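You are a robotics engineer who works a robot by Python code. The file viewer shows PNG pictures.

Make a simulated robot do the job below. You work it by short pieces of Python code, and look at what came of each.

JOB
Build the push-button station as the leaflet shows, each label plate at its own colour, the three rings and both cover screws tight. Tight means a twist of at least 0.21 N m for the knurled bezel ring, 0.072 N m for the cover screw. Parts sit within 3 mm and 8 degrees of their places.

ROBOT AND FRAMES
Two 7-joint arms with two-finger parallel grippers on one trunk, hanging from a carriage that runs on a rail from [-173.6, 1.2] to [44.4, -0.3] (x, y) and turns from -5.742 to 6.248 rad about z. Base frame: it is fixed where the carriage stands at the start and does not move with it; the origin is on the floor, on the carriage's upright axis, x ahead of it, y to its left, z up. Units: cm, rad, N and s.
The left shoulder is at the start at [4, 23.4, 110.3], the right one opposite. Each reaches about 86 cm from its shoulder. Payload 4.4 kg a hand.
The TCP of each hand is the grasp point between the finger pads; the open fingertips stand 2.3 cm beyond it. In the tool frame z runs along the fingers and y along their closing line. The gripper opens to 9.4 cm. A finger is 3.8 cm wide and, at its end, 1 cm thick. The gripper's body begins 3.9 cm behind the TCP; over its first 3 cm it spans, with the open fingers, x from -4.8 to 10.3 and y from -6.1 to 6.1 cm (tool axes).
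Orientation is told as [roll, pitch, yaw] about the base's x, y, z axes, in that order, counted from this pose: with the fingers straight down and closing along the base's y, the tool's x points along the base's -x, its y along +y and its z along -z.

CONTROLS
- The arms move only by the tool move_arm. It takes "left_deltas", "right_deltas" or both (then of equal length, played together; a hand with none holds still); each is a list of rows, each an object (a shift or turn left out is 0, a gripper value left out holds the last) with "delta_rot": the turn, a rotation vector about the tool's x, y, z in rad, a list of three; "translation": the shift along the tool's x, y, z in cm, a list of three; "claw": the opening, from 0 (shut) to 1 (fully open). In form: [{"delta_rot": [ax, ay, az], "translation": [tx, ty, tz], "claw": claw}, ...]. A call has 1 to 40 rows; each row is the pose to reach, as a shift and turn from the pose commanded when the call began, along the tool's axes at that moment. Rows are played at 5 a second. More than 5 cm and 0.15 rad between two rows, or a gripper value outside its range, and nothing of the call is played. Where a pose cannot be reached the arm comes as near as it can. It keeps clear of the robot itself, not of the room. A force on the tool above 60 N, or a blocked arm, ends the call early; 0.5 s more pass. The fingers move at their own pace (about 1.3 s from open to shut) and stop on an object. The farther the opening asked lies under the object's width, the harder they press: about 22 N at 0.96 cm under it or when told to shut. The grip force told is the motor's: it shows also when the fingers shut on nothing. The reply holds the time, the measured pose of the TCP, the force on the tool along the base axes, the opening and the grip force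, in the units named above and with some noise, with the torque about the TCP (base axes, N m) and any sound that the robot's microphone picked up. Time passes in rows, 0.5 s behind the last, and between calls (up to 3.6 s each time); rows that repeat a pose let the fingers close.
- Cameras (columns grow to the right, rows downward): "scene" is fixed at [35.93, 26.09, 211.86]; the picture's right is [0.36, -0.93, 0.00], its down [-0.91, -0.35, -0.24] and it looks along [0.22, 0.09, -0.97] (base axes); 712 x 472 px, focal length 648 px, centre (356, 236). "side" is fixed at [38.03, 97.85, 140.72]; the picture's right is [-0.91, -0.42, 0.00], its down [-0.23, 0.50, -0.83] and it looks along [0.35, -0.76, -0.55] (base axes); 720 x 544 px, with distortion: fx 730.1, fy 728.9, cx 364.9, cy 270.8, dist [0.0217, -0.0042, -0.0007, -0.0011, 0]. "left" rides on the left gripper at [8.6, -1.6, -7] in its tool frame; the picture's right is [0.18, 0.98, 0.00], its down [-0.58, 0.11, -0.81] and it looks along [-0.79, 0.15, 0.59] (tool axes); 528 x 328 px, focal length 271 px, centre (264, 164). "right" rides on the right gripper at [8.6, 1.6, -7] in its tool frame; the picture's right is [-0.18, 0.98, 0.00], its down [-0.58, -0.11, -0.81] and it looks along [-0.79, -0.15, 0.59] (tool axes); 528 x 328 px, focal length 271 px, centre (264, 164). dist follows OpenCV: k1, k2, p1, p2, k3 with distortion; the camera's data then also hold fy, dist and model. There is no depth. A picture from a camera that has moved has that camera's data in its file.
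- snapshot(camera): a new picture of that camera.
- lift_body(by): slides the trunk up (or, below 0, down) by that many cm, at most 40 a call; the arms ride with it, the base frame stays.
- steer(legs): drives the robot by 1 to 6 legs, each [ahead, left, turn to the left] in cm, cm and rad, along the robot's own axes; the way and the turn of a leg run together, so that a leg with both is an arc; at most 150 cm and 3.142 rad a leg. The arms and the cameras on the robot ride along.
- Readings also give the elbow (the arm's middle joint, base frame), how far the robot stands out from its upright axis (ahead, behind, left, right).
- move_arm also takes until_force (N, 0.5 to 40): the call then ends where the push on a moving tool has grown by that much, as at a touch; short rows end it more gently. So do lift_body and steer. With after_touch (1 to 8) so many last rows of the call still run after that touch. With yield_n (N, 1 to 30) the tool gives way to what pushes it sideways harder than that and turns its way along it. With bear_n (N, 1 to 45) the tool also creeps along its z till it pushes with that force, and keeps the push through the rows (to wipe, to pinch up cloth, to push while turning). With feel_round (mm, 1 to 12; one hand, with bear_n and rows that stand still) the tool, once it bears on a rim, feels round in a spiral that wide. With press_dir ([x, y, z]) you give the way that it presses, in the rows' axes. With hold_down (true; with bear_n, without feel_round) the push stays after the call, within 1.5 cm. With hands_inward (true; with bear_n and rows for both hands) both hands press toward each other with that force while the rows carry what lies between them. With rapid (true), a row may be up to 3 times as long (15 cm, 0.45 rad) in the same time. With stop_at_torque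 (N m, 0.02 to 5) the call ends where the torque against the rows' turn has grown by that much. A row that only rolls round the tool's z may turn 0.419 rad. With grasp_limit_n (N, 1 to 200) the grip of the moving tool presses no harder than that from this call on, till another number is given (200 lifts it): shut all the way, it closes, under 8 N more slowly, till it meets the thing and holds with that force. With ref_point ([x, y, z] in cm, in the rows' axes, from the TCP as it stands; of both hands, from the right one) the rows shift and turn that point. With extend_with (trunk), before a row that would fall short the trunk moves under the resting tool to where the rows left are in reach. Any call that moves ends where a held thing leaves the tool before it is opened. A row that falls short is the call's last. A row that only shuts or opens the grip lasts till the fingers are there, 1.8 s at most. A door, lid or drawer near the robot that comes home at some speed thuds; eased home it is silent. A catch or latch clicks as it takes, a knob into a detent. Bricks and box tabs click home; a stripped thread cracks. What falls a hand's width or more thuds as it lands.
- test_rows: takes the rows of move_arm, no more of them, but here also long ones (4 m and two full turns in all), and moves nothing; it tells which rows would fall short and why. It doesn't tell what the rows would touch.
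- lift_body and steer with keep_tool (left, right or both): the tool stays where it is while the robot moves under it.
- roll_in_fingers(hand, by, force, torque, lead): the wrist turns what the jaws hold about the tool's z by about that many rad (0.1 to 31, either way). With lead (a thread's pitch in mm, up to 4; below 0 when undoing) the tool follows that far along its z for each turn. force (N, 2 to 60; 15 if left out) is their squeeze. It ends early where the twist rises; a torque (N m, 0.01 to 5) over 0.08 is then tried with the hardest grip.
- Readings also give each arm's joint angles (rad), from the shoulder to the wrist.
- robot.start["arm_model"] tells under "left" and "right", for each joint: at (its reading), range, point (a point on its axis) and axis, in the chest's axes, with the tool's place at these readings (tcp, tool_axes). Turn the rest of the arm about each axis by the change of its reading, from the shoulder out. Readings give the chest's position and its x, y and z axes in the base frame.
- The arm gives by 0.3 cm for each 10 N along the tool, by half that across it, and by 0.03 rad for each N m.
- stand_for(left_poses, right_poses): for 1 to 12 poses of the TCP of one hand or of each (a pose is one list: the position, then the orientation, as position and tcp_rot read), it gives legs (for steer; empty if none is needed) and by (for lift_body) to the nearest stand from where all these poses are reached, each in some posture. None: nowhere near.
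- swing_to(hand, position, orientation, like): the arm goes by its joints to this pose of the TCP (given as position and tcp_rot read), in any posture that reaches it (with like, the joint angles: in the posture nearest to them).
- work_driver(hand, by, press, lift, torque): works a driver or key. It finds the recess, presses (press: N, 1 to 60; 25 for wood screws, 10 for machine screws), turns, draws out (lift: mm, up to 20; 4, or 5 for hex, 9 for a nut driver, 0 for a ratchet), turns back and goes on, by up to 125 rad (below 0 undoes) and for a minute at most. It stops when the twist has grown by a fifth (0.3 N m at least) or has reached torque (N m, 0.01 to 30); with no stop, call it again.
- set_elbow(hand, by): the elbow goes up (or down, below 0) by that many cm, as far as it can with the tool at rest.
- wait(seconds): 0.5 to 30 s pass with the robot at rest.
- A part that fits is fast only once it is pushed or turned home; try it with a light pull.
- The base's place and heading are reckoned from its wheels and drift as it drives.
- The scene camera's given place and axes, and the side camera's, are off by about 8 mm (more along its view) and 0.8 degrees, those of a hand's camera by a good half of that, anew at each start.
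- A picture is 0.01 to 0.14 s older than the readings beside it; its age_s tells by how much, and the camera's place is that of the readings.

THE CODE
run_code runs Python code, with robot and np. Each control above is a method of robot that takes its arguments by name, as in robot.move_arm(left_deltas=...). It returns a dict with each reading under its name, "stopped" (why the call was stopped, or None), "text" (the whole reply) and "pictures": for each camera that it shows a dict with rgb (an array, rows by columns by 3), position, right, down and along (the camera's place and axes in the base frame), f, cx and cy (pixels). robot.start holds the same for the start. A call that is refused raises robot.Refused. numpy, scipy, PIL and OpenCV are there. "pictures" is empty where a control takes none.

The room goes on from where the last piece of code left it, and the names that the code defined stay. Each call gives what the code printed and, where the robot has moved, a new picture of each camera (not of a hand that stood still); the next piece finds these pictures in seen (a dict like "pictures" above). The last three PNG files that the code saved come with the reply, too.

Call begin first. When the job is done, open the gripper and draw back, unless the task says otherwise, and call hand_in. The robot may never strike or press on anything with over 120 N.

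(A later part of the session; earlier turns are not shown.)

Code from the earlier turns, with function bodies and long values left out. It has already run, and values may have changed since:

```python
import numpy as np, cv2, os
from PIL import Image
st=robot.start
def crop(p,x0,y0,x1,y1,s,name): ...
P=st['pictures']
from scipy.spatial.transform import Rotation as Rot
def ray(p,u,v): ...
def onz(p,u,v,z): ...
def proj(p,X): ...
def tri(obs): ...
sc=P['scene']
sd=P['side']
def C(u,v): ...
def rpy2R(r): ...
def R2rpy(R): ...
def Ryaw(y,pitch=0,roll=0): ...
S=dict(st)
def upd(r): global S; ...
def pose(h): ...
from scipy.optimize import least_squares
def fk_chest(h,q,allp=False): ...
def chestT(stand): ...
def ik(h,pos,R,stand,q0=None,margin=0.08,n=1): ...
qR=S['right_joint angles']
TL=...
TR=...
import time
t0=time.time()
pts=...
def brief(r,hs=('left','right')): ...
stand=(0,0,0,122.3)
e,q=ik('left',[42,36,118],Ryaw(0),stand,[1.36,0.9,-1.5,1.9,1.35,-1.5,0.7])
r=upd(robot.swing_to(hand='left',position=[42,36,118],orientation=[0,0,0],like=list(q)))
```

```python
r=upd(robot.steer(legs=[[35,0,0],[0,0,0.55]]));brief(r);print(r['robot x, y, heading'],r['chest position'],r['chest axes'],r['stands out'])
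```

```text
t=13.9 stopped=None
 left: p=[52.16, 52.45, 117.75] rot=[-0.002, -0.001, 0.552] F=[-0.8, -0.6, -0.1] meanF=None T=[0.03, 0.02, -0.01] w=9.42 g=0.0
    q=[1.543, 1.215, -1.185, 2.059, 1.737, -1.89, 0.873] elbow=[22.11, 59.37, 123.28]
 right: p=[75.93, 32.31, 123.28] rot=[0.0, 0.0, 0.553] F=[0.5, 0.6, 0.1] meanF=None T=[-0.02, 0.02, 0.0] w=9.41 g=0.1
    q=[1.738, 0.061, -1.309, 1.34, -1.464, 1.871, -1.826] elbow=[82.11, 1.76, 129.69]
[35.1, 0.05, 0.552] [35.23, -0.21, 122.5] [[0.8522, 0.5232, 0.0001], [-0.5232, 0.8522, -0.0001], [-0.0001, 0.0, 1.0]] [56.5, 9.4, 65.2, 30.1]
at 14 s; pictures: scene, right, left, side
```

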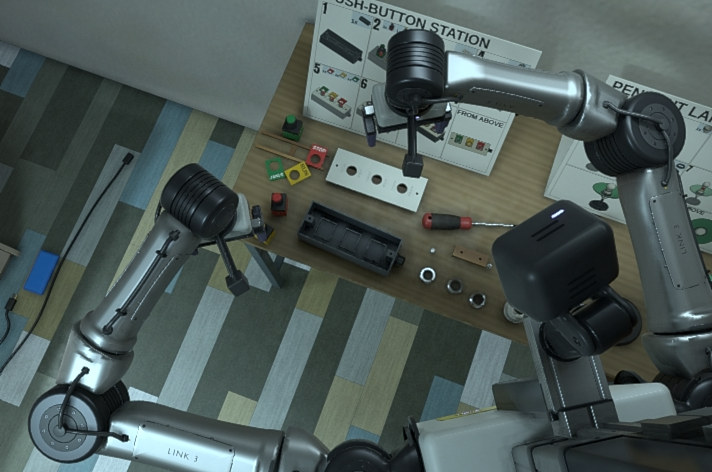

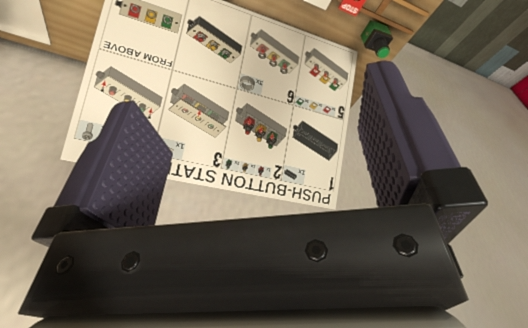

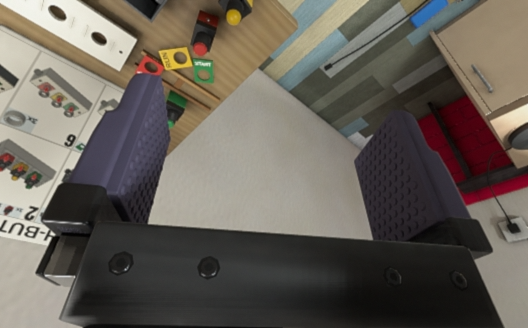

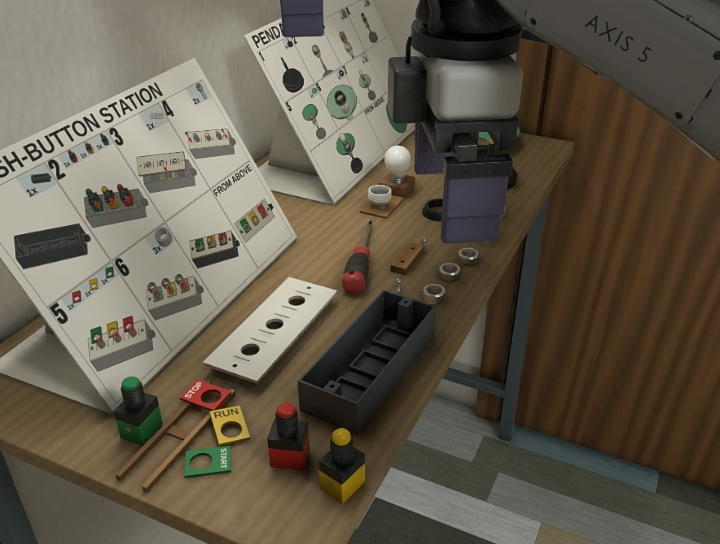

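```python
def mkrows(p0,Rc,way,step=3.0,astep=0.12,claw=None):
    rows=[];pp,Rp=p0,Rc
    for p1,R1 in way:
        p1=np.array(p1,float)
        rv=Rot.from_matrix(Rp.T@R1).as_rotvec()
        n=max(1,int(np.ceil(max(np.linalg.norm(p1-pp)/step,np.linalg.norm(rv)/astep)-1e-9)))
        for i in range(1,n+1):
            s=i/n;p=pp+(p1-pp)*s;R=Rp@Rot.from_rotvec(rv*s).as_matrix()
            row={'translation':[float(a) for a in Rc.T@(p-p0)],'delta_rot':[float(a) for a in Rot.from_matrix(Rc.T@R).as_rotvec()]}
            if claw is not None: row['claw']=float(claw)
            rows.append(row)
        pp,Rp=p1,R1
    return rows
last={}
def mv(h,rows,**kw):
    r=upd(robot.move_arm(**{h+'_deltas':rows},**kw)); last.update(r['pictures']); return r
def go(h,p=None,R=None,via=(),step=3.0,astep=0.12,claw=None,hold=1,quiet=False,**kw):
    p0,Rc=pose(h)
    p=p0 if p is None else np.array(p,float);R=Rc if R is None else R
    rows=mkrows(p0,Rc,list(via)+[(p,R)],step,astep,claw)
    rows+= [rows[-1]]*hold
    if len(rows)>40: raise Exception('too long %d'%len(rows))
    r=mv(h,rows,**kw)
    if not quiet or r['stopped']: brief(r,(h,))
    return r
def fine(h,p,R,tol=0.03,atol=0.003,n=3):
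    for i in range(n):
        p0,Rc=pose(h)
        if np.linalg.norm(p0-p)<tol and np.linalg.norm(Rot.from_matrix(Rc.T@R).as_rotvec())<atol: break
        go(h,p,R,quiet=True,step=1.0)
    p0,Rc=pose(h); return p0-p,Rot.from_matrix(R@Rc.T).as_rotvec()
def snap(c):
    return robot.snapshot(camera=c)['pictures'][c]
def show(p,name,s=2.5,box=None,flip=True):
    im=p['rgb'] if isinstance(p,dict) else p
    if box: im=im[box[1]:box[3],box[0]:box[2]]
    im=cv2.resize(im,None,fx=s,fy=s,interpolation=cv2.INTER_CUBIC)
    if flip: im=im[::-1,::-1]
    Image.fromarray(np.ascontiguousarray(im)).save(name)
go('right',[78,24,95],Ryaw(0.15),via=[([76,24,110],Ryaw(0.15))])
a=snap('right');show(a,'a.png')
go('left',[62,54,101],Ryaw(0))
b=snap('left');show(b,'b.png')
```

```text
t=16.6 stopped=None
 right: p=[77.83, 24.08, 95.11] rot=[0.003, -0.001, 0.154] F=[0.4, -0.1, -0.6] meanF=None T=[-0.01, 0.02, 0.01] w=9.41 g=0.1
    q=[1.449, 0.328, -1.712, 1.695, -1.71, 1.405, -1.356] elbow=[86.42, -7.17, 117.11]
  * right joints allow a turn about the tool's z of: [4.538, -1.571]
t=18.4 stopped=None
 left: p=[62.09, 53.88, 100.95] rot=[0.001, 0.001, -0.008] F=[-1.2, -0.6, 0.7] meanF=None T=[-0.02, -0.03, -0.01] w=9.42 g=0.1
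    q=[1.323, 0.998, -1.379, 1.81, 1.438, -1.588, 0.241] elbow=[30.12, 58.9, 117.08]
  * left joints allow a turn about the tool's z of: [3.142, -2.793]
at 18 s; pictures: scene, right, left, side, a.png, b.png
```

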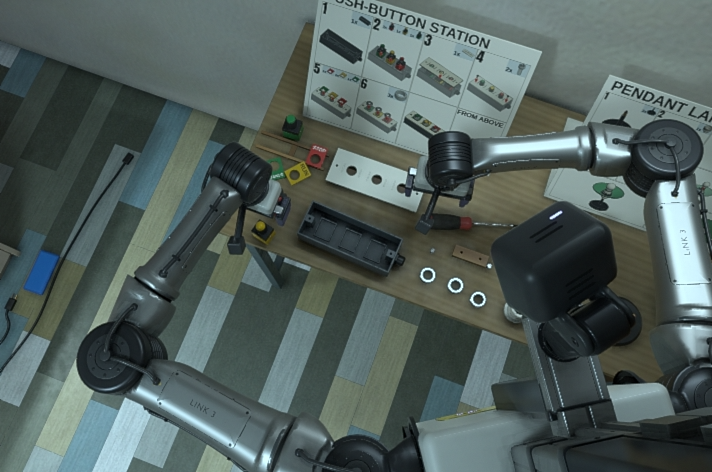

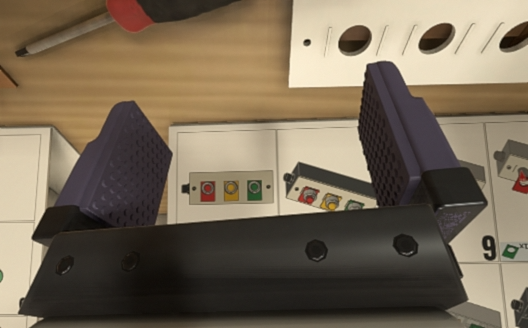

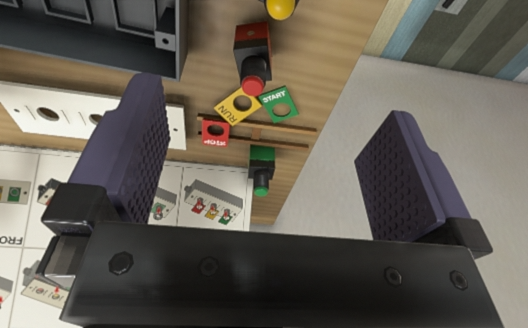

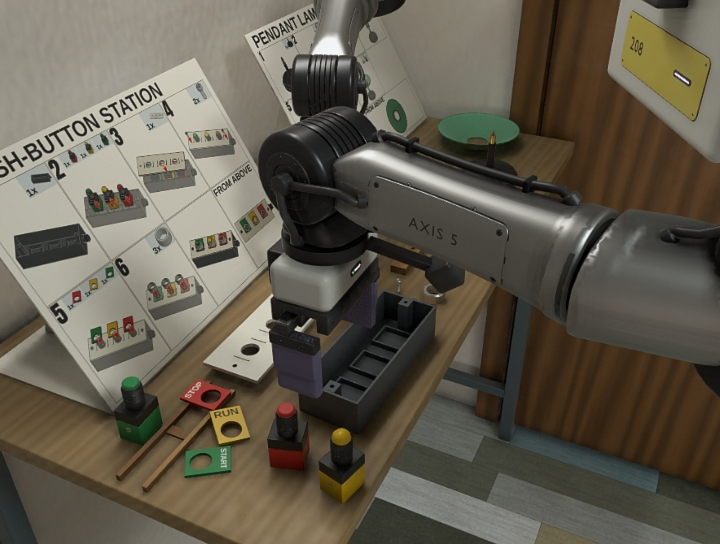

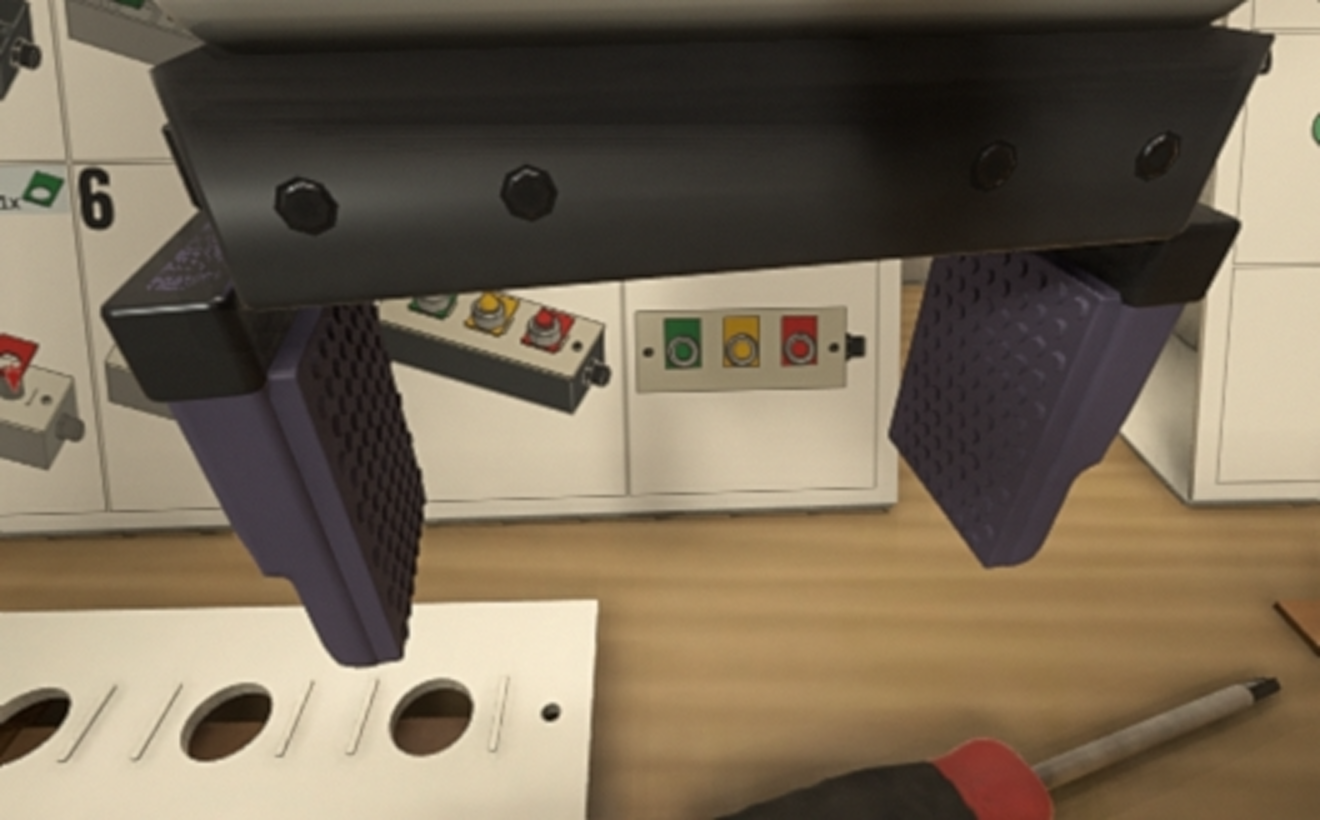

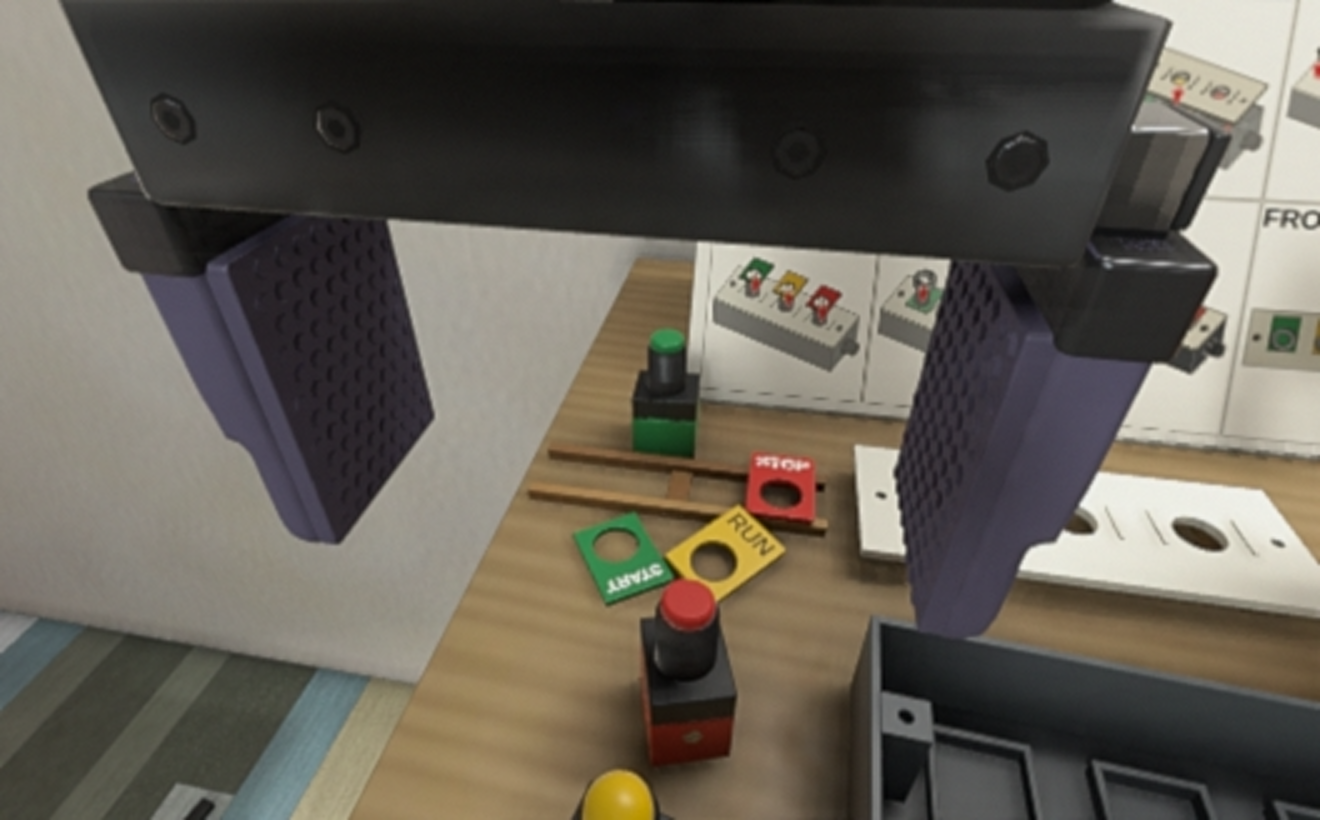

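```python
go('right',[66,2,108],Ryaw(0.3),via=[([74,22,106],Ryaw(0.2))],quiet=True)
CAM={}
for h in('left','right'):
    p=P[h];p0=np.array(st[h+'_position']);Rt=rpy2R(st[h+'_tcp_rot'])
    Rc=np.array([p['right'],p['down'],p['along']]).T
    U,_,Vt=np.linalg.svd(Rt.T@Rc)
    CAM[h]=[Rt.T@(p['position']-p0),U@Vt]
    print(h,CAM[h])
CAM0={h:[c[0].copy(),c[1].copy()] for h,c in CAM.items()}
def lookpose(h,X,d,yaw,pitch,uv=(264,80),roll=0):
    R=Ryaw(yaw,pitch,roll);t,Rc=CAM[h]
    dv=np.array([(uv[0]-264)/271,(uv[1]-164)/271,1]);dv/=np.linalg.norm(dv)
    cam=np.array(X)-d*(R@Rc@dv)
    return cam-R@t,R
def view(h):
    r=upd(robot.wait(seconds=0.5))
    p=snap(h);p0,R=pose(h)
    return {'h':h,'rgb':p['rgb'],'tp':p0,'tR':R,'raw':{k:v for k,v in p.items() if k!='rgb'},'w':S[h+'_gripper_width']}
def cam(v,C=None):
    if 'tp' not in v: return v
    t,Rc=(C or CAM[v['h']]);R=v['tR']@Rc
    return {'position':v['tp']+v['tR']@t,'right':R[:,0],'down':R[:,1],'along':R[:,2],'f':271.,'cx':263.5,'cy':163.5,'rgb':v['rgb']}
plan=[([69,46,86],22,0,0.0),([69,46,86],22,0,0.5),([69,46,86],22,0.8,0.5),([69,44,86],22,1.5,0.4),([69,38,86],24,1.5,0.1),([69,32,86],22,0.7,0.2),([69,36,86],26,0,0.6),([69,32,86],22,-0.7,0.4),([69,40,86],22,-1.4,0.3),([69,46,86],22,-0.8,0.1)]
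stand=(35.1,0,0.552,122.4)
for X,d,y,pt in plan:
    p,R=lookpose('left',X,d,y,pt);e,q=ik('left',p,R,stand,S['left_joint angles']);print(p,round(e,2),q)
```

```text
left [array([ 8.672, -1.834, -6.841]), array([[ 0.182, -0.582, -0.793],
       [ 0.983,  0.108,  0.147],
       [-0.   , -0.806,  0.592]])]
right [array([ 8.553,  1.53 , -7.129]), array([[-0.184, -0.584, -0.791],
       [ 0.983, -0.11 , -0.148],
       [-0.001, -0.805,  0.594]])]
[64.803 45.445 96.841] 0.0 [ 1.257  0.849 -1.427  1.896  1.346 -1.548  0.482]
[70.515 45.445 97.526] 0.0 [ 1.382  0.508 -1.566  1.379  1.59  -1.927  0.347]
[70.454 46.7   97.526] 0.0 [ 1.303  0.602 -1.421  1.326  1.774 -1.797  0.998]
[69.579 44.316 97.62 ] 0.0 [ 1.259  0.754 -1.384  1.607  1.737 -1.47   1.758]
[69.481 33.859 98.923] 0.0 [ 1.215  0.595 -1.327  1.899  1.385 -1.64   2.207]
[67.859 30.313 97.459] 0.0 [ 1.255  0.538 -1.435  1.892  1.504 -1.645  1.489]
[ 71.542  35.01  101.292] 0.0 [ 1.507  0.35  -1.694  1.455  1.853 -1.927  0.595]
[68.915 31.346 97.62 ] 0.0 [ 1.385  0.383 -1.619  1.79   1.444 -1.889  0.175]
[68.316 40.699 97.597] 0.0 [ 1.433  0.626 -1.663  1.897  1.224 -1.681 -0.664]
[66.447 47.832 97.206] 0.0 [ 1.335  0.798 -1.503  1.784  1.353 -1.6   -0.365]
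at 21 s; pictures: scene, right, side
```

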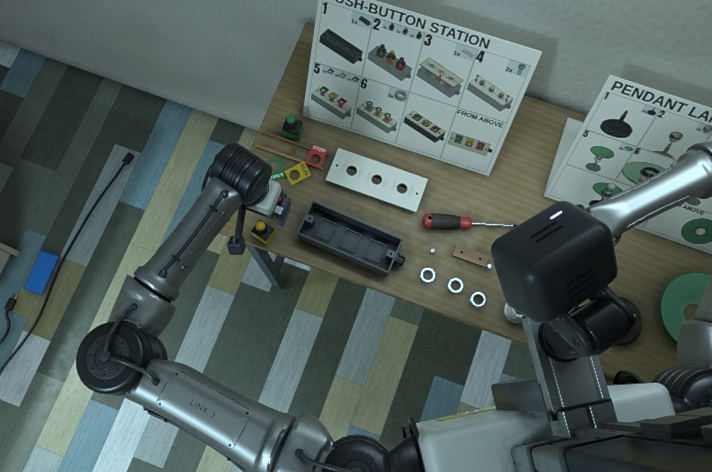

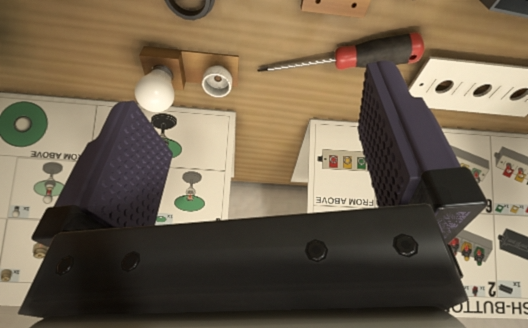

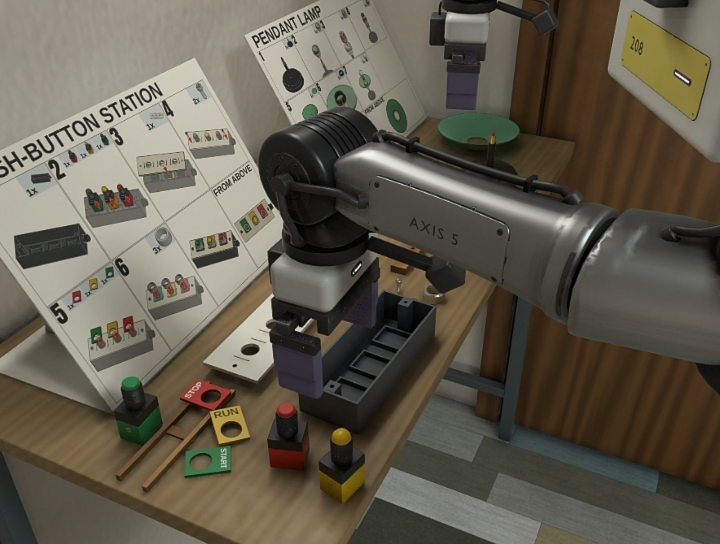

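```python
VL=[]
for X,d,y,pt in plan:
    p,R=lookpose('left',X,d,y,pt);go('left',p,R,quiet=True,astep=0.13)
    v=view('left');VL.append(v)
    raw=v['raw'];Rc=np.array([raw['right'],raw['down'],raw['along']]).T
    print(v['tp']-p,v['tR'].T@(raw['position']-v['tp']),Rot.from_matrix(v['tR'].T@Rc@CAM['left'][1].T).as_rotvec())
def mosaic(ims,name,cols=3,s=1.0):
    ims=[cv2.resize(i,None,fx=s,fy=s,interpolation=cv2.INTER_CUBIC) if s!=1 else i for i in ims]
    H=max(i.shape[0] for i in ims);W=max(i.shape[1] for i in ims)
    rows=(len(ims)+cols-1)//cols;M=np.zeros((H*rows,W*cols,3),np.uint8)
    for k,i in enumerate(ims): M[k//cols*H:k//cols*H+i.shape[0],k%cols*W:k%cols*W+i.shape[1]]=i
    Image.fromarray(M).save(name)
mosaic([v['rgb'][:245] for v in VL],'a.png')
```

```text
[-0.023  0.045 -0.021] [ 8.63  -1.64  -7.196] [ 0.    -0.002 -0.003]
[-0.045  0.165  0.064] [ 8.753 -1.734 -6.978] [-0.003 -0.002 -0.002]
[ 0.016 -0.15   0.144] [ 8.534 -1.626 -6.843] [ 0.001 -0.    -0.002]
[0.041 0.124 0.05 ] [ 8.753 -1.681 -7.013] [-0.001  0.    -0.002]
[ 0.119 -0.079 -0.223] [ 8.609 -1.441 -7.069] [-0.    -0.001  0.001]
[-0.239  0.157  0.021] [ 8.776 -1.781 -7.096] [ 0.002  0.002 -0.003]
[ 0.108 -0.19   0.018] [ 8.731 -1.637 -6.883] [ 0.001 -0.001 -0.001]
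[ 0.075  0.064 -0.07 ] [ 8.697 -1.585 -7.107] [-0.004 -0.     0.   ]
[-0.036 -0.059 -0.057] [ 8.632 -1.615 -7.263] [-0.     0.001 -0.002]
[-0.067  0.108  0.114] [ 8.573 -1.507 -7.041] [-0.001  0.001  0.   ]
at 42 s; pictures: scene, left, side, a.png
```

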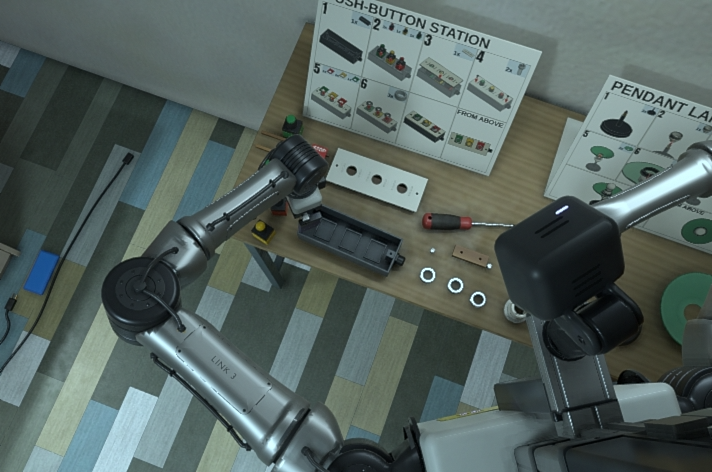

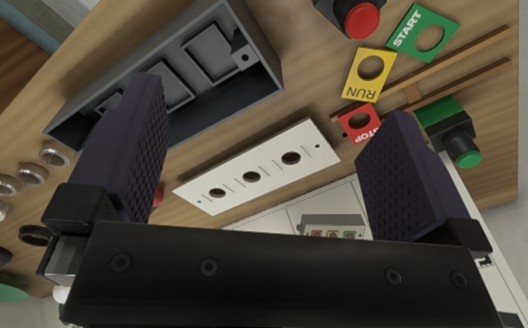

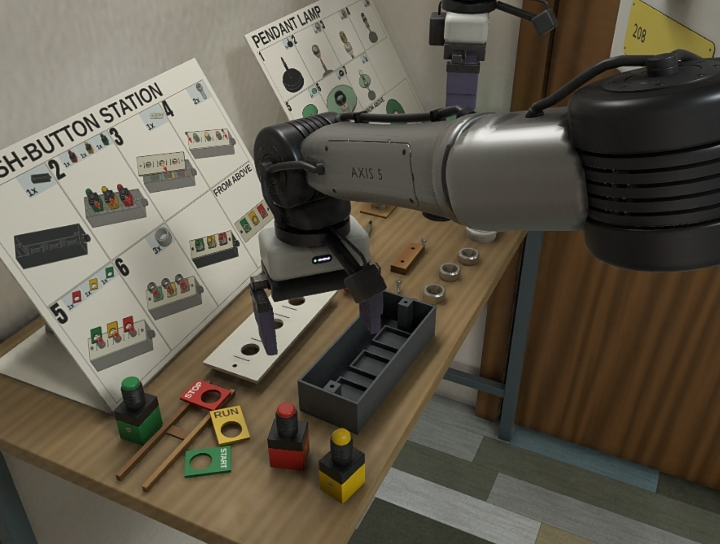

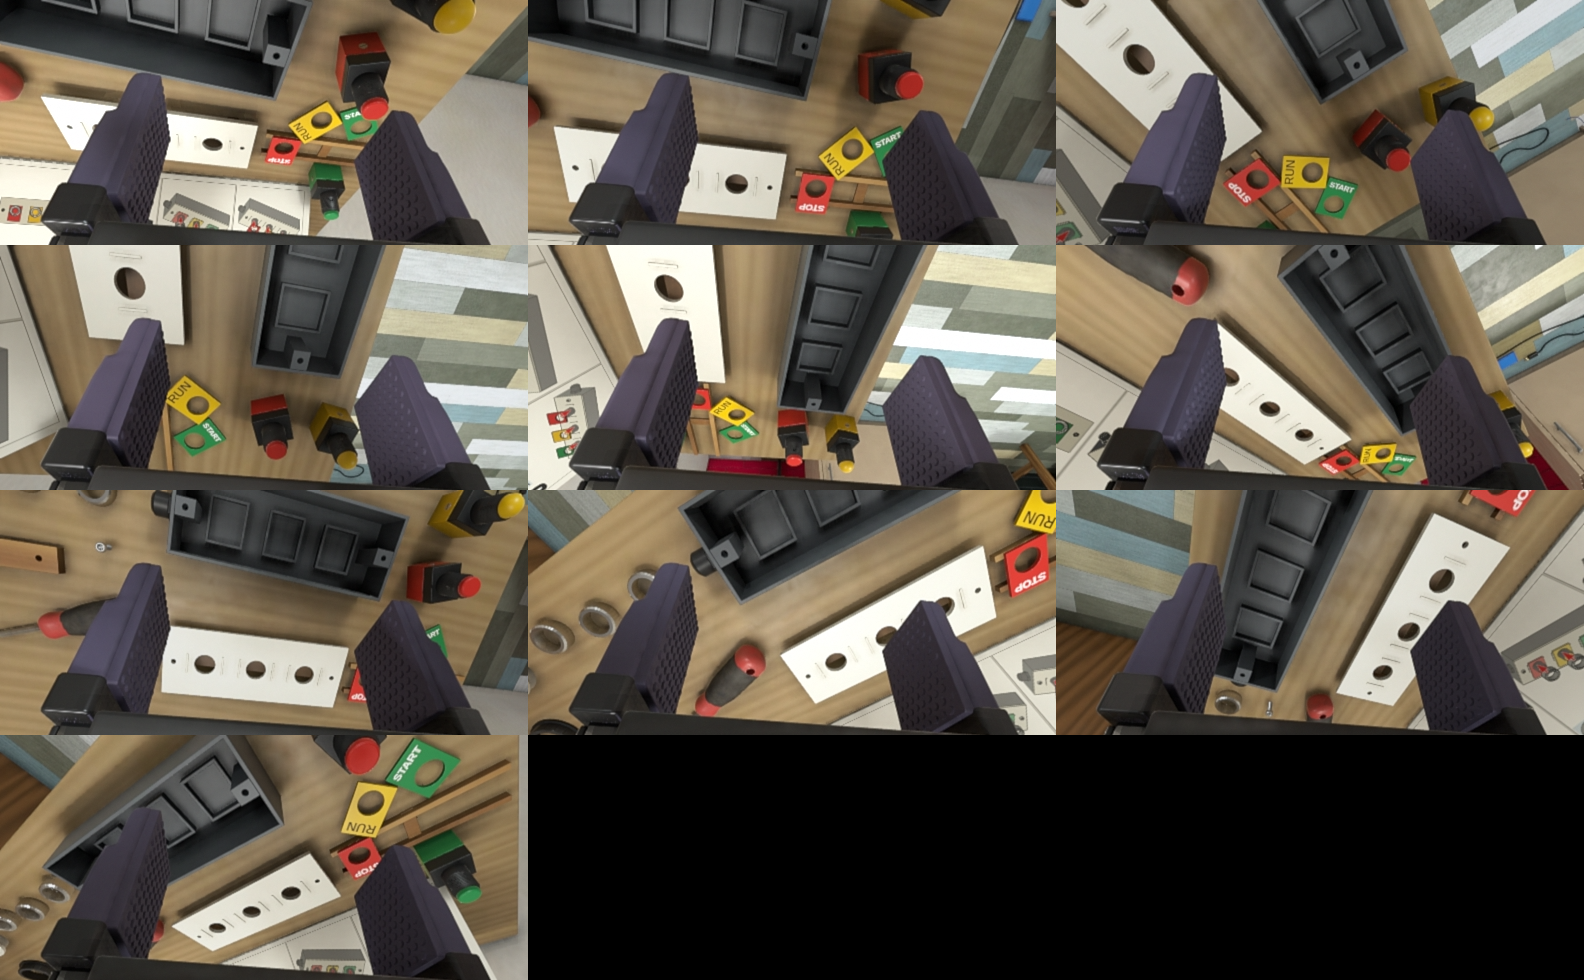

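```python
def gray(im): return im.astype(float).mean(2)
def darkc(im,u,v,r=6):
    g=gray(im)
    for it in range(3):
        x0,y0=int(round(u)),int(round(v))
        ys,xs=np.mgrid[max(0,y0-r):y0+r+1,max(0,x0-r):x0+r+1];w=g[ys,xs]
        d=np.hypot(xs-u,ys-v);bg=np.median(w[(d>r-1.5)&(d<r+.5)]);mn=w[d<r-1].min()
        wt=np.clip((bg-w)/(bg-mn),0,1);wt=np.clip((wt-0.15)/0.35,0,1)*(d<r-.5)
        u,v=(wt*xs).sum()/wt.sum(),(wt*ys).sum()/wt.sum()
    return u,v
obs={0:{'cs1':(243,149),'cs2':(70,127),'bp1':(276,55)},1:{'cs1':(242,187),'cs2':(48,168),'bp1':(277,46)},2:{'bp1':(301,65)},3:{'bp1':(300,115)},4:{'bp1':(285,159)},
5:{'cs1':(266,203),'bp2':(277,8)},6:{'cs1':(331,188),'cs2':(173,171),'bp1':(383,68),'bp2':(186,17)},7:{'cs1':(450,100),'cs2':(280,186),'bp2':(197,63)},8:{'cs1':(409,54),'cs2':(313,203),'bp2':(186,184)},9:{'cs1':(318,146),'cs2':(199,202),'bp1':(245,57)}}
OB=[];tiles=[]
for i,o in obs.items():
    for k,(u,v) in o.items():
        u,v=darkc(VL[i]['rgb'],u,v,5 if i==4 or k[0]=='c' else 6);OB.append((i,k,u,v))
def tile(im,u,v,r=12,s=6):
    pad=cv2.copyMakeBorder(im,r+2,r+2,r+2,r+2,cv2.BORDER_CONSTANT)
    x0,y0=int(round(u))-r,int(round(v))-r
    t=cv2.resize(pad[y0+r+2:y0+3*r+3,x0+r+2:x0+3*r+3],None,fx=s,fy=s,interpolation=cv2.INTER_CUBIC)
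    cv2.drawMarker(t,(int(round((u-x0+.5)*s-.5)),int(round((v-y0+.5)*s-.5))),(255,0,255),cv2.MARKER_CROSS,8,1);return t
mosaic([tile(VL[i]['rgb'],u,v) for i,k,u,v in OB],'a.png',cols=8)
def BA(V,OB,X0,mode,h):
    names=sorted(set(k for _,k,_,_ in OB))
    def cams(x):
        out=[]
        for v in V:
            if mode=='tcp':
                out.append(cam(v,[CAM0[h][0]+x[:3],CAM0[h][1]@Rot.from_rotvec(x[3:6]).as_matrix()]))
            else:
                raw=v['raw'];R=np.array([raw['right'],raw['down'],raw['along']]).T@Rot.from_rotvec(x[3:6]).as_matrix()
                out.append({'position':raw['position']+v['tR']@x[:3],'right':R[:,0],'down':R[:,1],'along':R[:,2],'f':271.,'cx':263.5,'cy':163.5})
        return out
    def f(x):
        cs=cams(x);X=dict(zip(names,x[6:].reshape(-1,3)))
        return np.r_[np.concatenate([proj(cs[i],X[k])-[u,v] for i,k,u,v in OB]),x[:3]/0.5*0.5,x[3:6]/0.008*0.5]
    s=least_squares(f,np.r_[np.zeros(6),np.concatenate([X0[k] for k in names])],loss='soft_l1')
    print(mode,'rms',np.sqrt(np.mean(s.fun[:-6]**2)),'dt',s.x[:3],'dr',s.x[3:6]);X=dict(zip(names,s.x[6:].reshape(-1,3)));print(X)
    return s,X
X0={'cs1':[77.6,46.5,85.6],'cs2':[77.7,29,85.6],'bp1':[64.7,46.7,87.7],'bp2':[63.5,29.7,87.7]}
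for mode in('tcp','raw'):
    s,X=BA(VL,OB,X0,mode,'left');print(s.fun[:-6].reshape(-1,2).T.round(1))
```

```text
tcp rms 0.5348427990431626 dt [ 0.156 -0.327  0.502] dr [-0.004  0.002 -0.001]
{'bp1': array([66.146, 46.211, 86.363]), 'bp2': array([64.927, 28.465, 86.411]), 'cs1': array([79.543, 45.444, 83.786]), 'cs2': array([79.582, 27.604, 83.66 ])}
[[ 0.6  0.2  0.9 -0.5 -0.6 -1.3  0.1  0.5  0.3 -0.6 -1.5  0.5  0.7 -0.2  1.1 -0.  -0.6 -0.2  0.2 -0.  -0.6  0.1  0.3  0.4]
 [ 0.2 -0.  -0.1 -0.5  0.2 -0.4  1.1 -0.8  0.2 -0.5  0.  -0.4  0.2  0.2  0.3  0.1 -0.2 -0.8 -0.1 -0.1  0.5  0.5 -0.1  0.4]]
raw rms 0.6863111662186705 dt [ 0.292 -0.497  0.235] dr [-0.002 -0.003 -0.   ]
{'bp1': array([66.209, 46.193, 86.736]), 'bp2': array([64.931, 28.284, 86.792]), 'cs1': array([79.661, 45.343, 84.18 ]), 'cs2': array([79.544, 27.506, 84.227])}
[[ 0.4  0.8  0.9 -0.3 -0.7 -0.3  0.8  0.6 -0.7  0.  -0.5  0.8  0.6  0.9  0.  -1.3 -1.2 -2.4  0.3  0.2  0.4 -0.3 -0.2 -0.1]
 [-0.5 -0.5 -0.4 -0.   0.4  0.3  0.1 -0.8 -0.9  0.2  0.8  0.5  0.2  0.6 -0.3 -0.3 -0.4 -0.3 -0.4 -0.4 -0.5  1.2  1.   0.7]]
at 42 s; pictures: a.png
```

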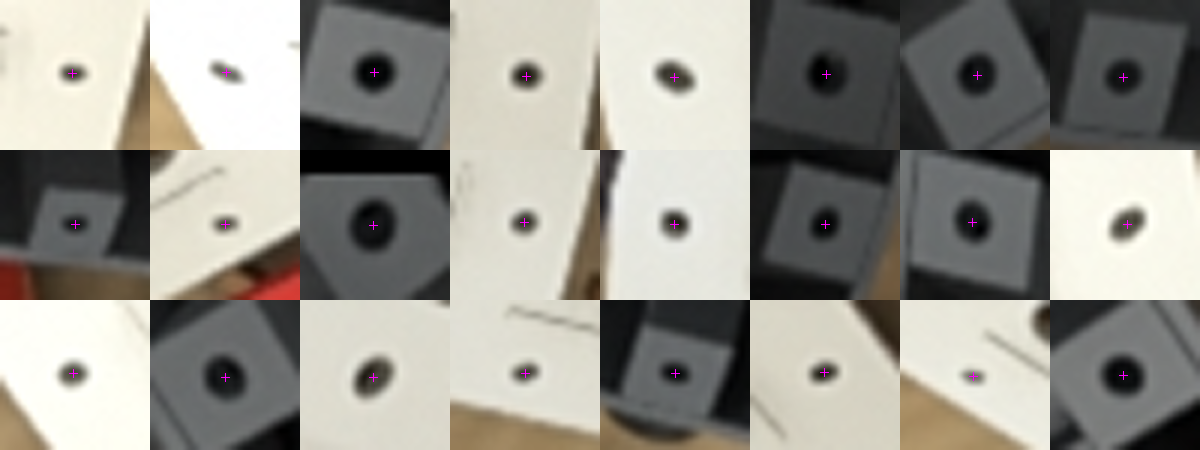

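```python
s,XL=BA(VL,OB,X0,'tcp','left')
CAM['left']=[CAM0['left'][0]+s.x[:3],CAM0['left'][1]@Rot.from_rotvec(s.x[3:6]).as_matrix()]
def toolcam(h,C=None):
    t,R=C or CAM[h]; return {'position':t,'right':R[:,0],'down':R[:,1],'along':R[:,2],'f':271.,'cx':263.5,'cy':163.5}
def overlay(c,im,polys,name=None,s=3,box=None,gamma=1.0,cols=None):
    box=box or (0,0,im.shape[1],im.shape[0]);box=[int(b) for b in box]
    box=[max(0,box[0]),max(0,box[1]),min(im.shape[1],box[2]),min(im.shape[0],box[3])]
    t=cv2.resize(im[box[1]:box[3],box[0]:box[2]],None,fx=s,fy=s,interpolation=cv2.INTER_CUBIC)
    if gamma!=1: t=(255*(t/255.)**gamma).astype(np.uint8)
    t=np.ascontiguousarray(t)
    for j,pl in enumerate(polys):
        uv=np.atleast_2d(proj(c,np.array(pl,float)));uv=((uv-box[:2]+.5)*s-.5)
        col=(cols[j] if cols else (0,255,255))
        if np.abs(uv).max()>1e4: continue
        if len(uv)==1: cv2.drawMarker(t,tuple(int(round(a)) for a in uv[0]),(255,0,255),cv2.MARKER_CROSS,12,1)
        else: cv2.polylines(t,[np.round(uv*16).astype(np.int32)],False,col,1,cv2.LINE_AA,4)
    if name: Image.fromarray(t).save(name)
    return t
def fingers(w):
    out=[]
    for sg in(-1,1):
        y=sg*w/2; out.append([[1.9,y,-2.3],[1.9,y,2.3],[-1.9,y,2.3],[-1.9,y,-2.3]]); out.append([[1.9,y,2.3],[1.9,y+sg,2.3],[1.9,y+sg,0.5]])
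    return out
im=seen['left']['rgb'];im=P['left']['rgb']
overlay(toolcam('left'),im,fingers(9.42),'a.png',s=3,box=(30,50,500,260),gamma=0.7);
overlay(toolcam('left',CAM0['left']),im,fingers(9.42),'b.png',s=3,box=(30,50,500,260),gamma=0.7);
```

```text
tcp rms 0.5348427990431626 dt [ 0.156 -0.327  0.502] dr [-0.004  0.002 -0.001]
{'bp1': array([66.146, 46.211, 86.363]), 'bp2': array([64.927, 28.465, 86.411]), 'cs1': array([79.543, 45.444, 83.786]), 'cs2': array([79.582, 27.604, 83.66 ])}
at 42 s; pictures: a.png, b.png
```

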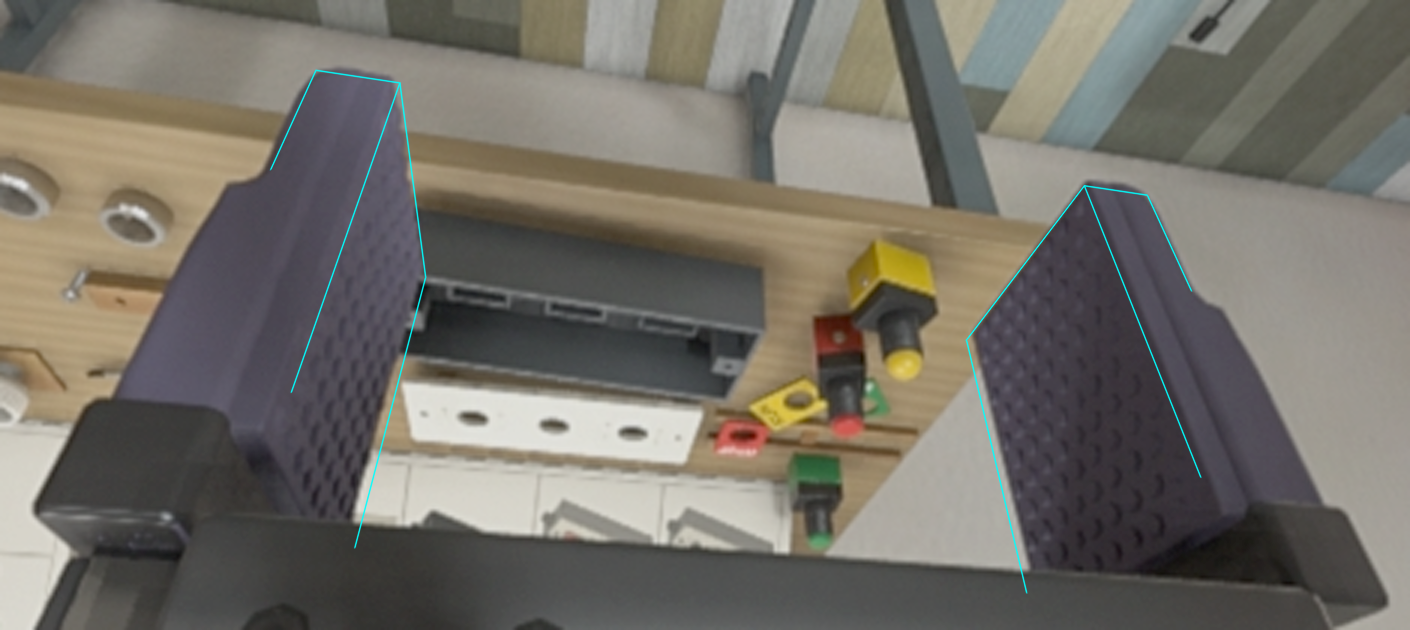

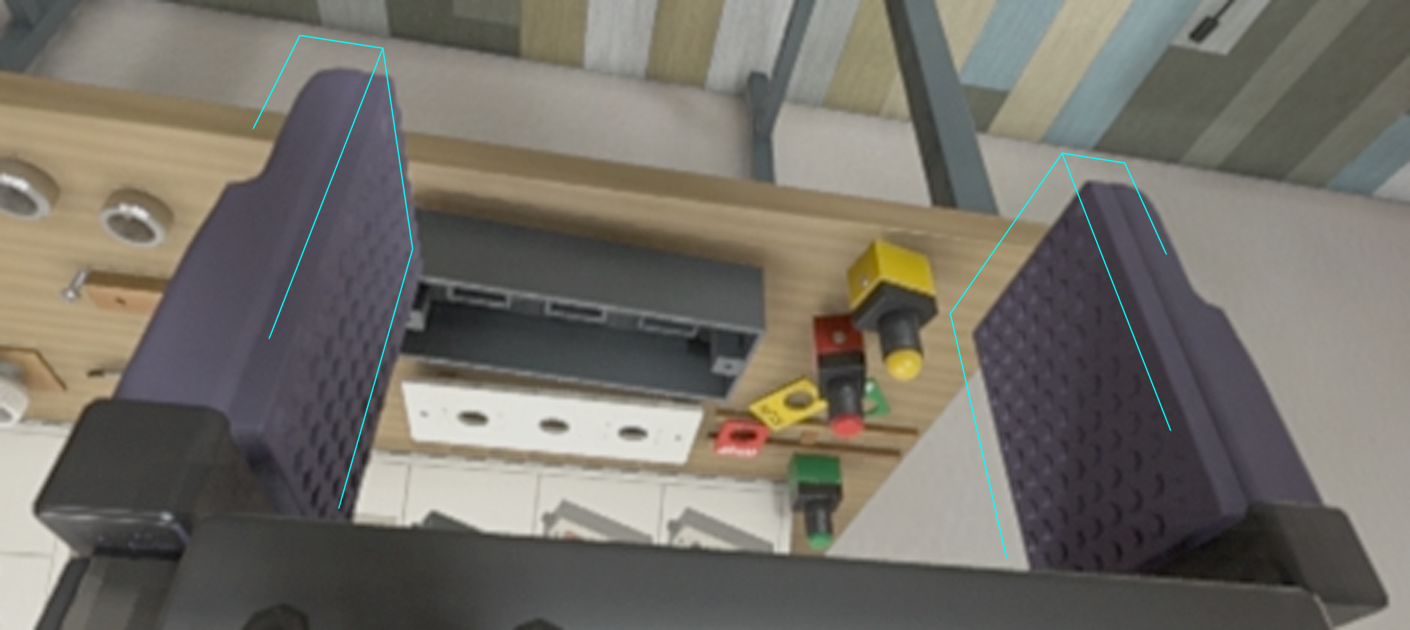

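```python
def grip(h,c,n=1,**kw):
    r=mv(h,[{'claw':float(c)}]*n,**kw);brief(r,(h,));return r
def down(h,d,f=3,step=0.25,**kw):
    p0,Rc=pose(h)
    rows=mkrows(p0,Rc,[(p0-[0,0,d],Rc)],step)
    r=mv(h,rows,until_force=f,**kw);brief(r,(h,));return r
go('left',[72.4,38,94],Ryaw(1.5),claw=0,via=[([70,42,97],Ryaw(0.3))])
go('left',[72.4,38,86.5],Ryaw(1.5))
v=view('left');show(v,'a.png')
```

```text
t=46.8 stopped=None
 left: p=[72.55, 37.93, 94.11] rot=[-0.004, -0.003, 1.5] F=[-0.4, -0.5, 1.0] meanF=None T=[0.02, -0.04, -0.03] w=0.02 g=17.5
    q=[1.468, 0.564, -1.805, 1.721, 1.433, -1.3, 2.136] elbow=[45.23, 53.78, 119.33]
  * left joints allow a turn about the tool's z of: [5.061, -0.873]
t=47.8 stopped=None
 left: p=[72.4, 38.05, 86.56] rot=[0.002, -0.002, 1.499] F=[-0.1, 0.2, -0.3] meanF=None T=[-0.03, -0.01, 0.02] w=0.02 g=17.0
    q=[1.347, 0.518, -1.854, 1.609, 1.347, -1.196, 2.11] elbow=[46.08, 52.59, 115.47]
  * left joints allow a turn about the tool's z of: [5.061, -0.873]
at 48 s; pictures: scene, left, side, a.png
```

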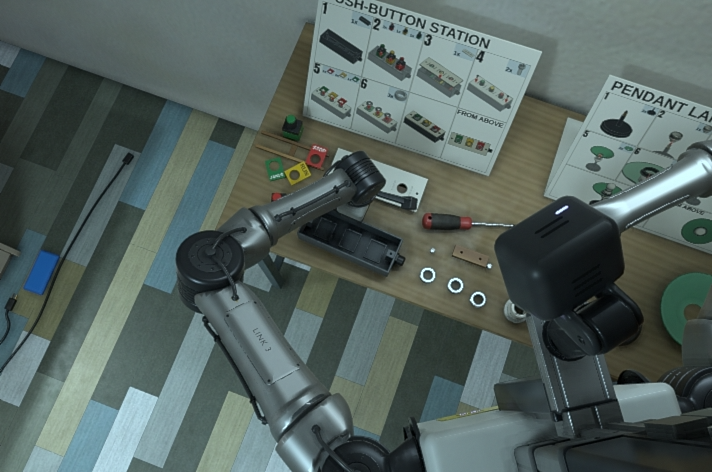

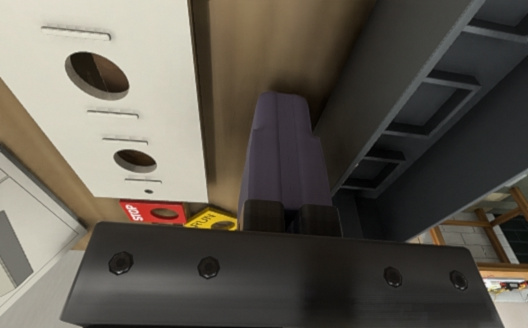

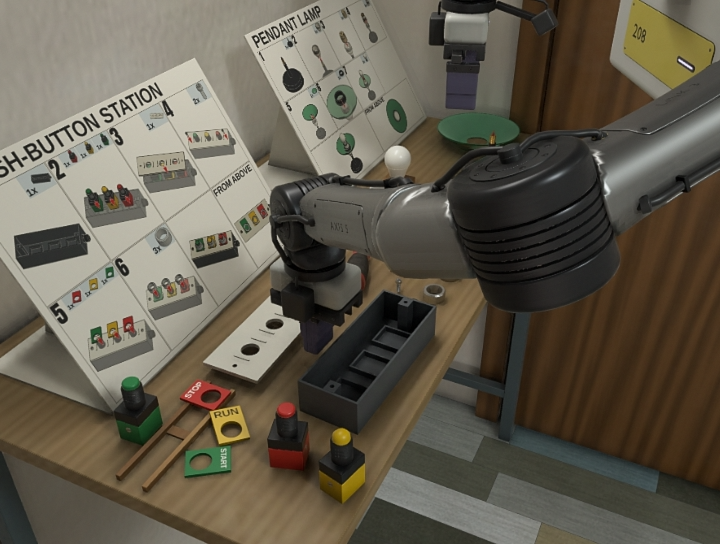

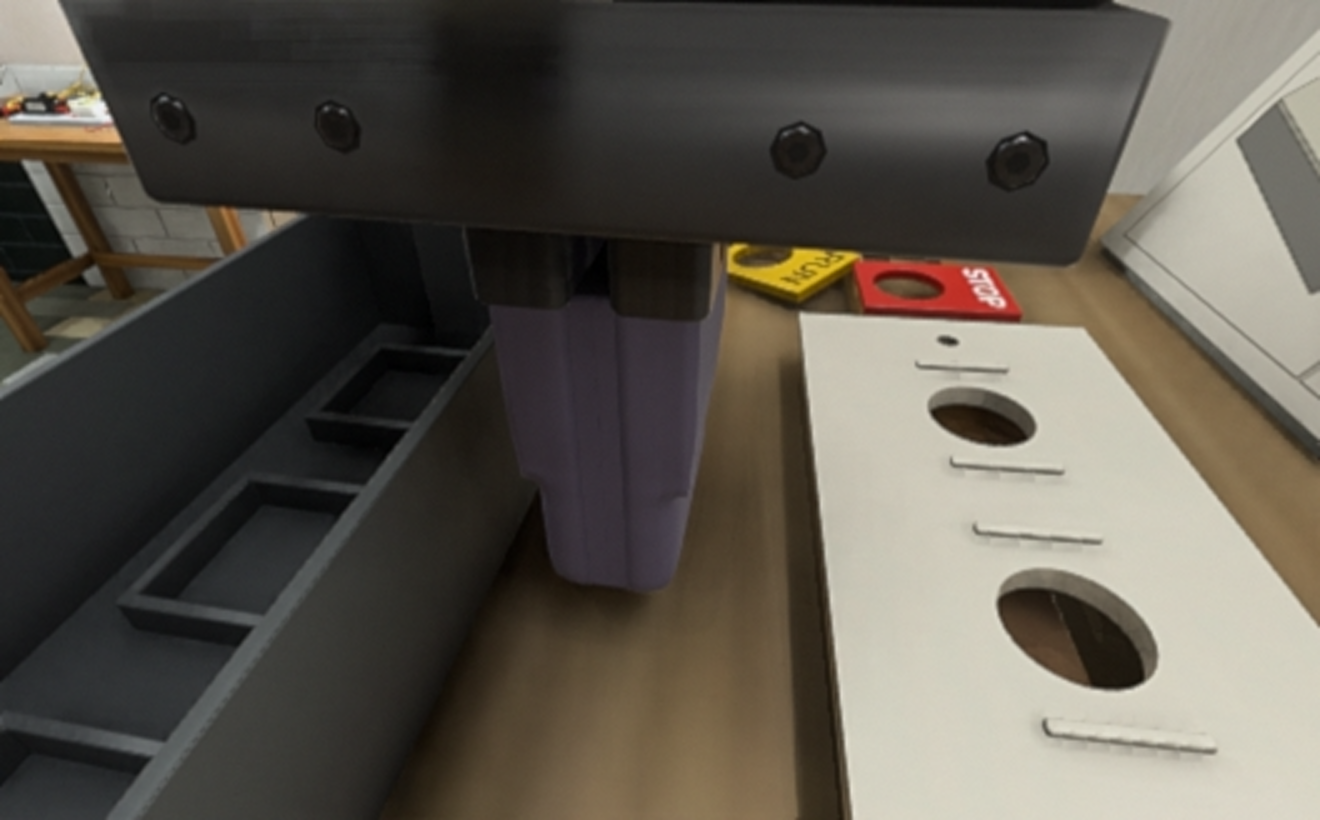

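```python
r=down('left',4,f=3,step=0.15)
r=upd(robot.wait(seconds=1));brief(r,('left',))
p,R=pose('left');go('left',p+[0,0,8])
```

```text
t=52.2 stopped=stopped in row 17 (left hand): the force on the tool changed by as much as was asked; the commanded pose now lies on the row's line, as far along as the tool got
 left: p=[72.37, 38.07, 84.22] rot=[0.002, -0.001, 1.499] F=[-0.1, -1.1, 1.2] meanF=None T=[0.01, 0.03, 0.0] w=0.02 g=17.2
    q=[1.309, 0.506, -1.859, 1.574, 1.323, -1.169, 2.1] elbow=[46.25, 52.13, 114.03]
  * left joints allow a turn about the tool's z of: [5.061, -0.873] | stopped in row 17 (left hand): the force on the tool changed by as much as was asked; the commanded pose now lies on the row's line, as far along as the tool got
t=53.2 stopped=None
 left: p=[72.37, 38.07, 84.22] rot=[0.002, -0.002, 1.499] F=[0.9, 0.3, 1.2] meanF=[0.09, -0.25, 0.24] T=[0.0, 0.0, -0.01] w=0.02 g=17.2
    q=[1.309, 0.506, -1.859, 1.573, 1.323, -1.169, 2.1] elbow=[46.33, 52.18, 114.12]
t=54.3 stopped=None
 left: p=[72.27, 38.02, 92.25] rot=[0.002, -0.002, 1.499] F=[-0.1, -0.3, 0.5] meanF=None T=[0.02, 0.02, -0.01] w=0.02 g=17.3
    q=[1.431, 0.559, -1.806, 1.698, 1.407, -1.285, 2.126] elbow=[45.56, 54.06, 118.37]
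  * left joints allow a turn about the tool's z of: [5.061, -0.873]
at 54 s; pictures: scene, left, side
```

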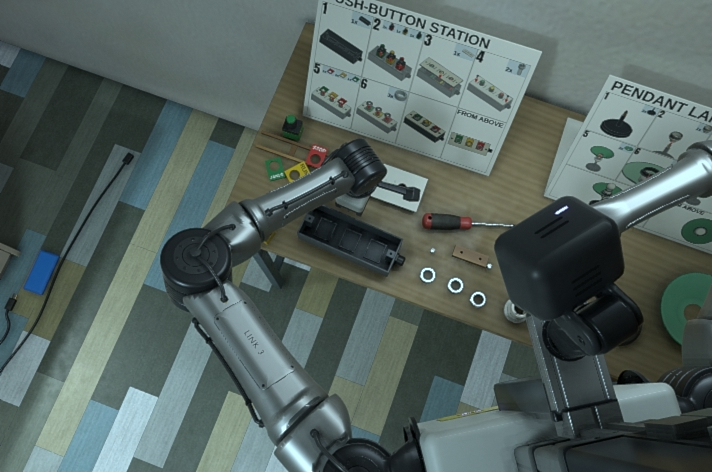

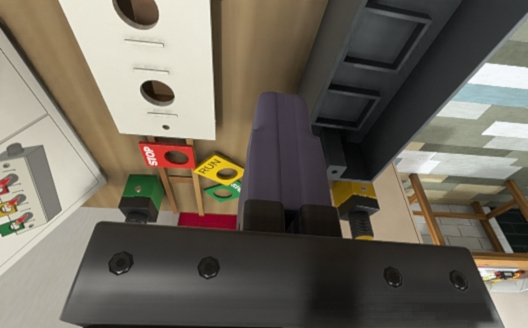

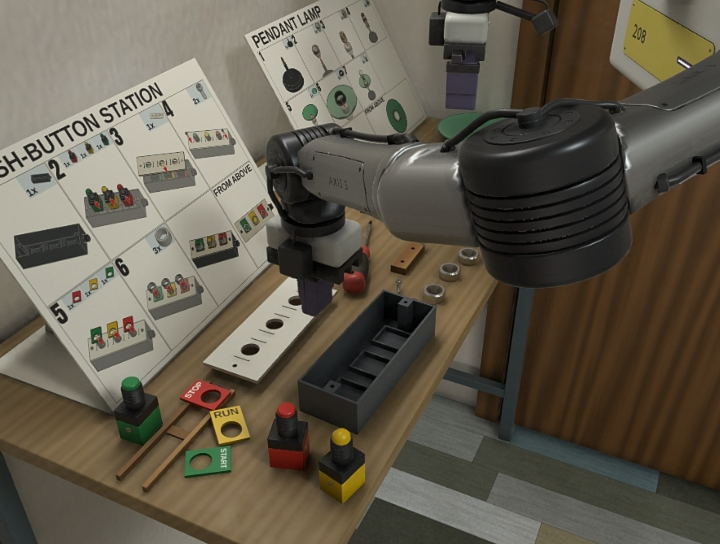

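```python
ZT=81.9
go('left',[71,40,97],Ryaw(0.8,0.3),claw=1,quiet=True)
plan=[([65.5,38,84],21,0,0.65,(275,75)),([65.8,44,84],18,0,0.6,(264,90)),([64.5,54,86],19,0,0.6,(264,90)),([64.5,54,86],19,1.3,0.5,(264,90)),([77,56,83],20,0.6,0.45,(264,90)),([77,56,83],20,-0.5,0.45,(264,90)),([77,56,83],20,-1.5,0.5,(264,90))]
V2=[]
for X,d,y,pt,uv in plan:
    p,R=lookpose('left',X,d,y,pt,uv);e,q=ik('left',p,R,stand,S['left_joint angles']);print(p,round(e,2),q, 'wrist',p-16.2*R[:,2])
```

```text
[69.521 37.085 94.367] 0.0 [ 1.459  0.368 -1.836  1.421  1.828 -1.824  0.514] wrist [ 79.325  37.085 107.264]
[68.32  44.071 91.622] 0.0 [ 1.427  0.468 -1.846  1.361  1.721 -1.776  0.352] wrist [ 77.467  44.071 104.992]
[66.954 53.955 94.613] 0.0 [ 1.488  0.563 -1.864  1.225  1.684 -1.826  0.108] wrist [ 76.101  53.955 107.983]
[64.967 55.512 94.815] 0.0 [ 1.388  0.833 -1.657  1.313  1.978 -1.509  1.167] wrist [ 67.044  62.996 109.031]
[77.855 56.39  92.853] 0.3 [ 1.369  0.118 -1.708  0.179  1.741 -1.784  0.109] wrist [ 83.671  60.368 107.44 ]
[77.735 55.414 92.853] 0.0 [ 1.476  0.287 -1.932  0.82   1.549 -1.619 -0.504] wrist [ 83.919  52.036 107.44 ]
[76.939 54.575 92.794] 0.0 [ 1.636  0.426 -2.164  1.332  1.293 -1.262 -1.017] wrist [ 77.489  46.828 107.011]
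at 56 s; pictures: scene, left, side
```

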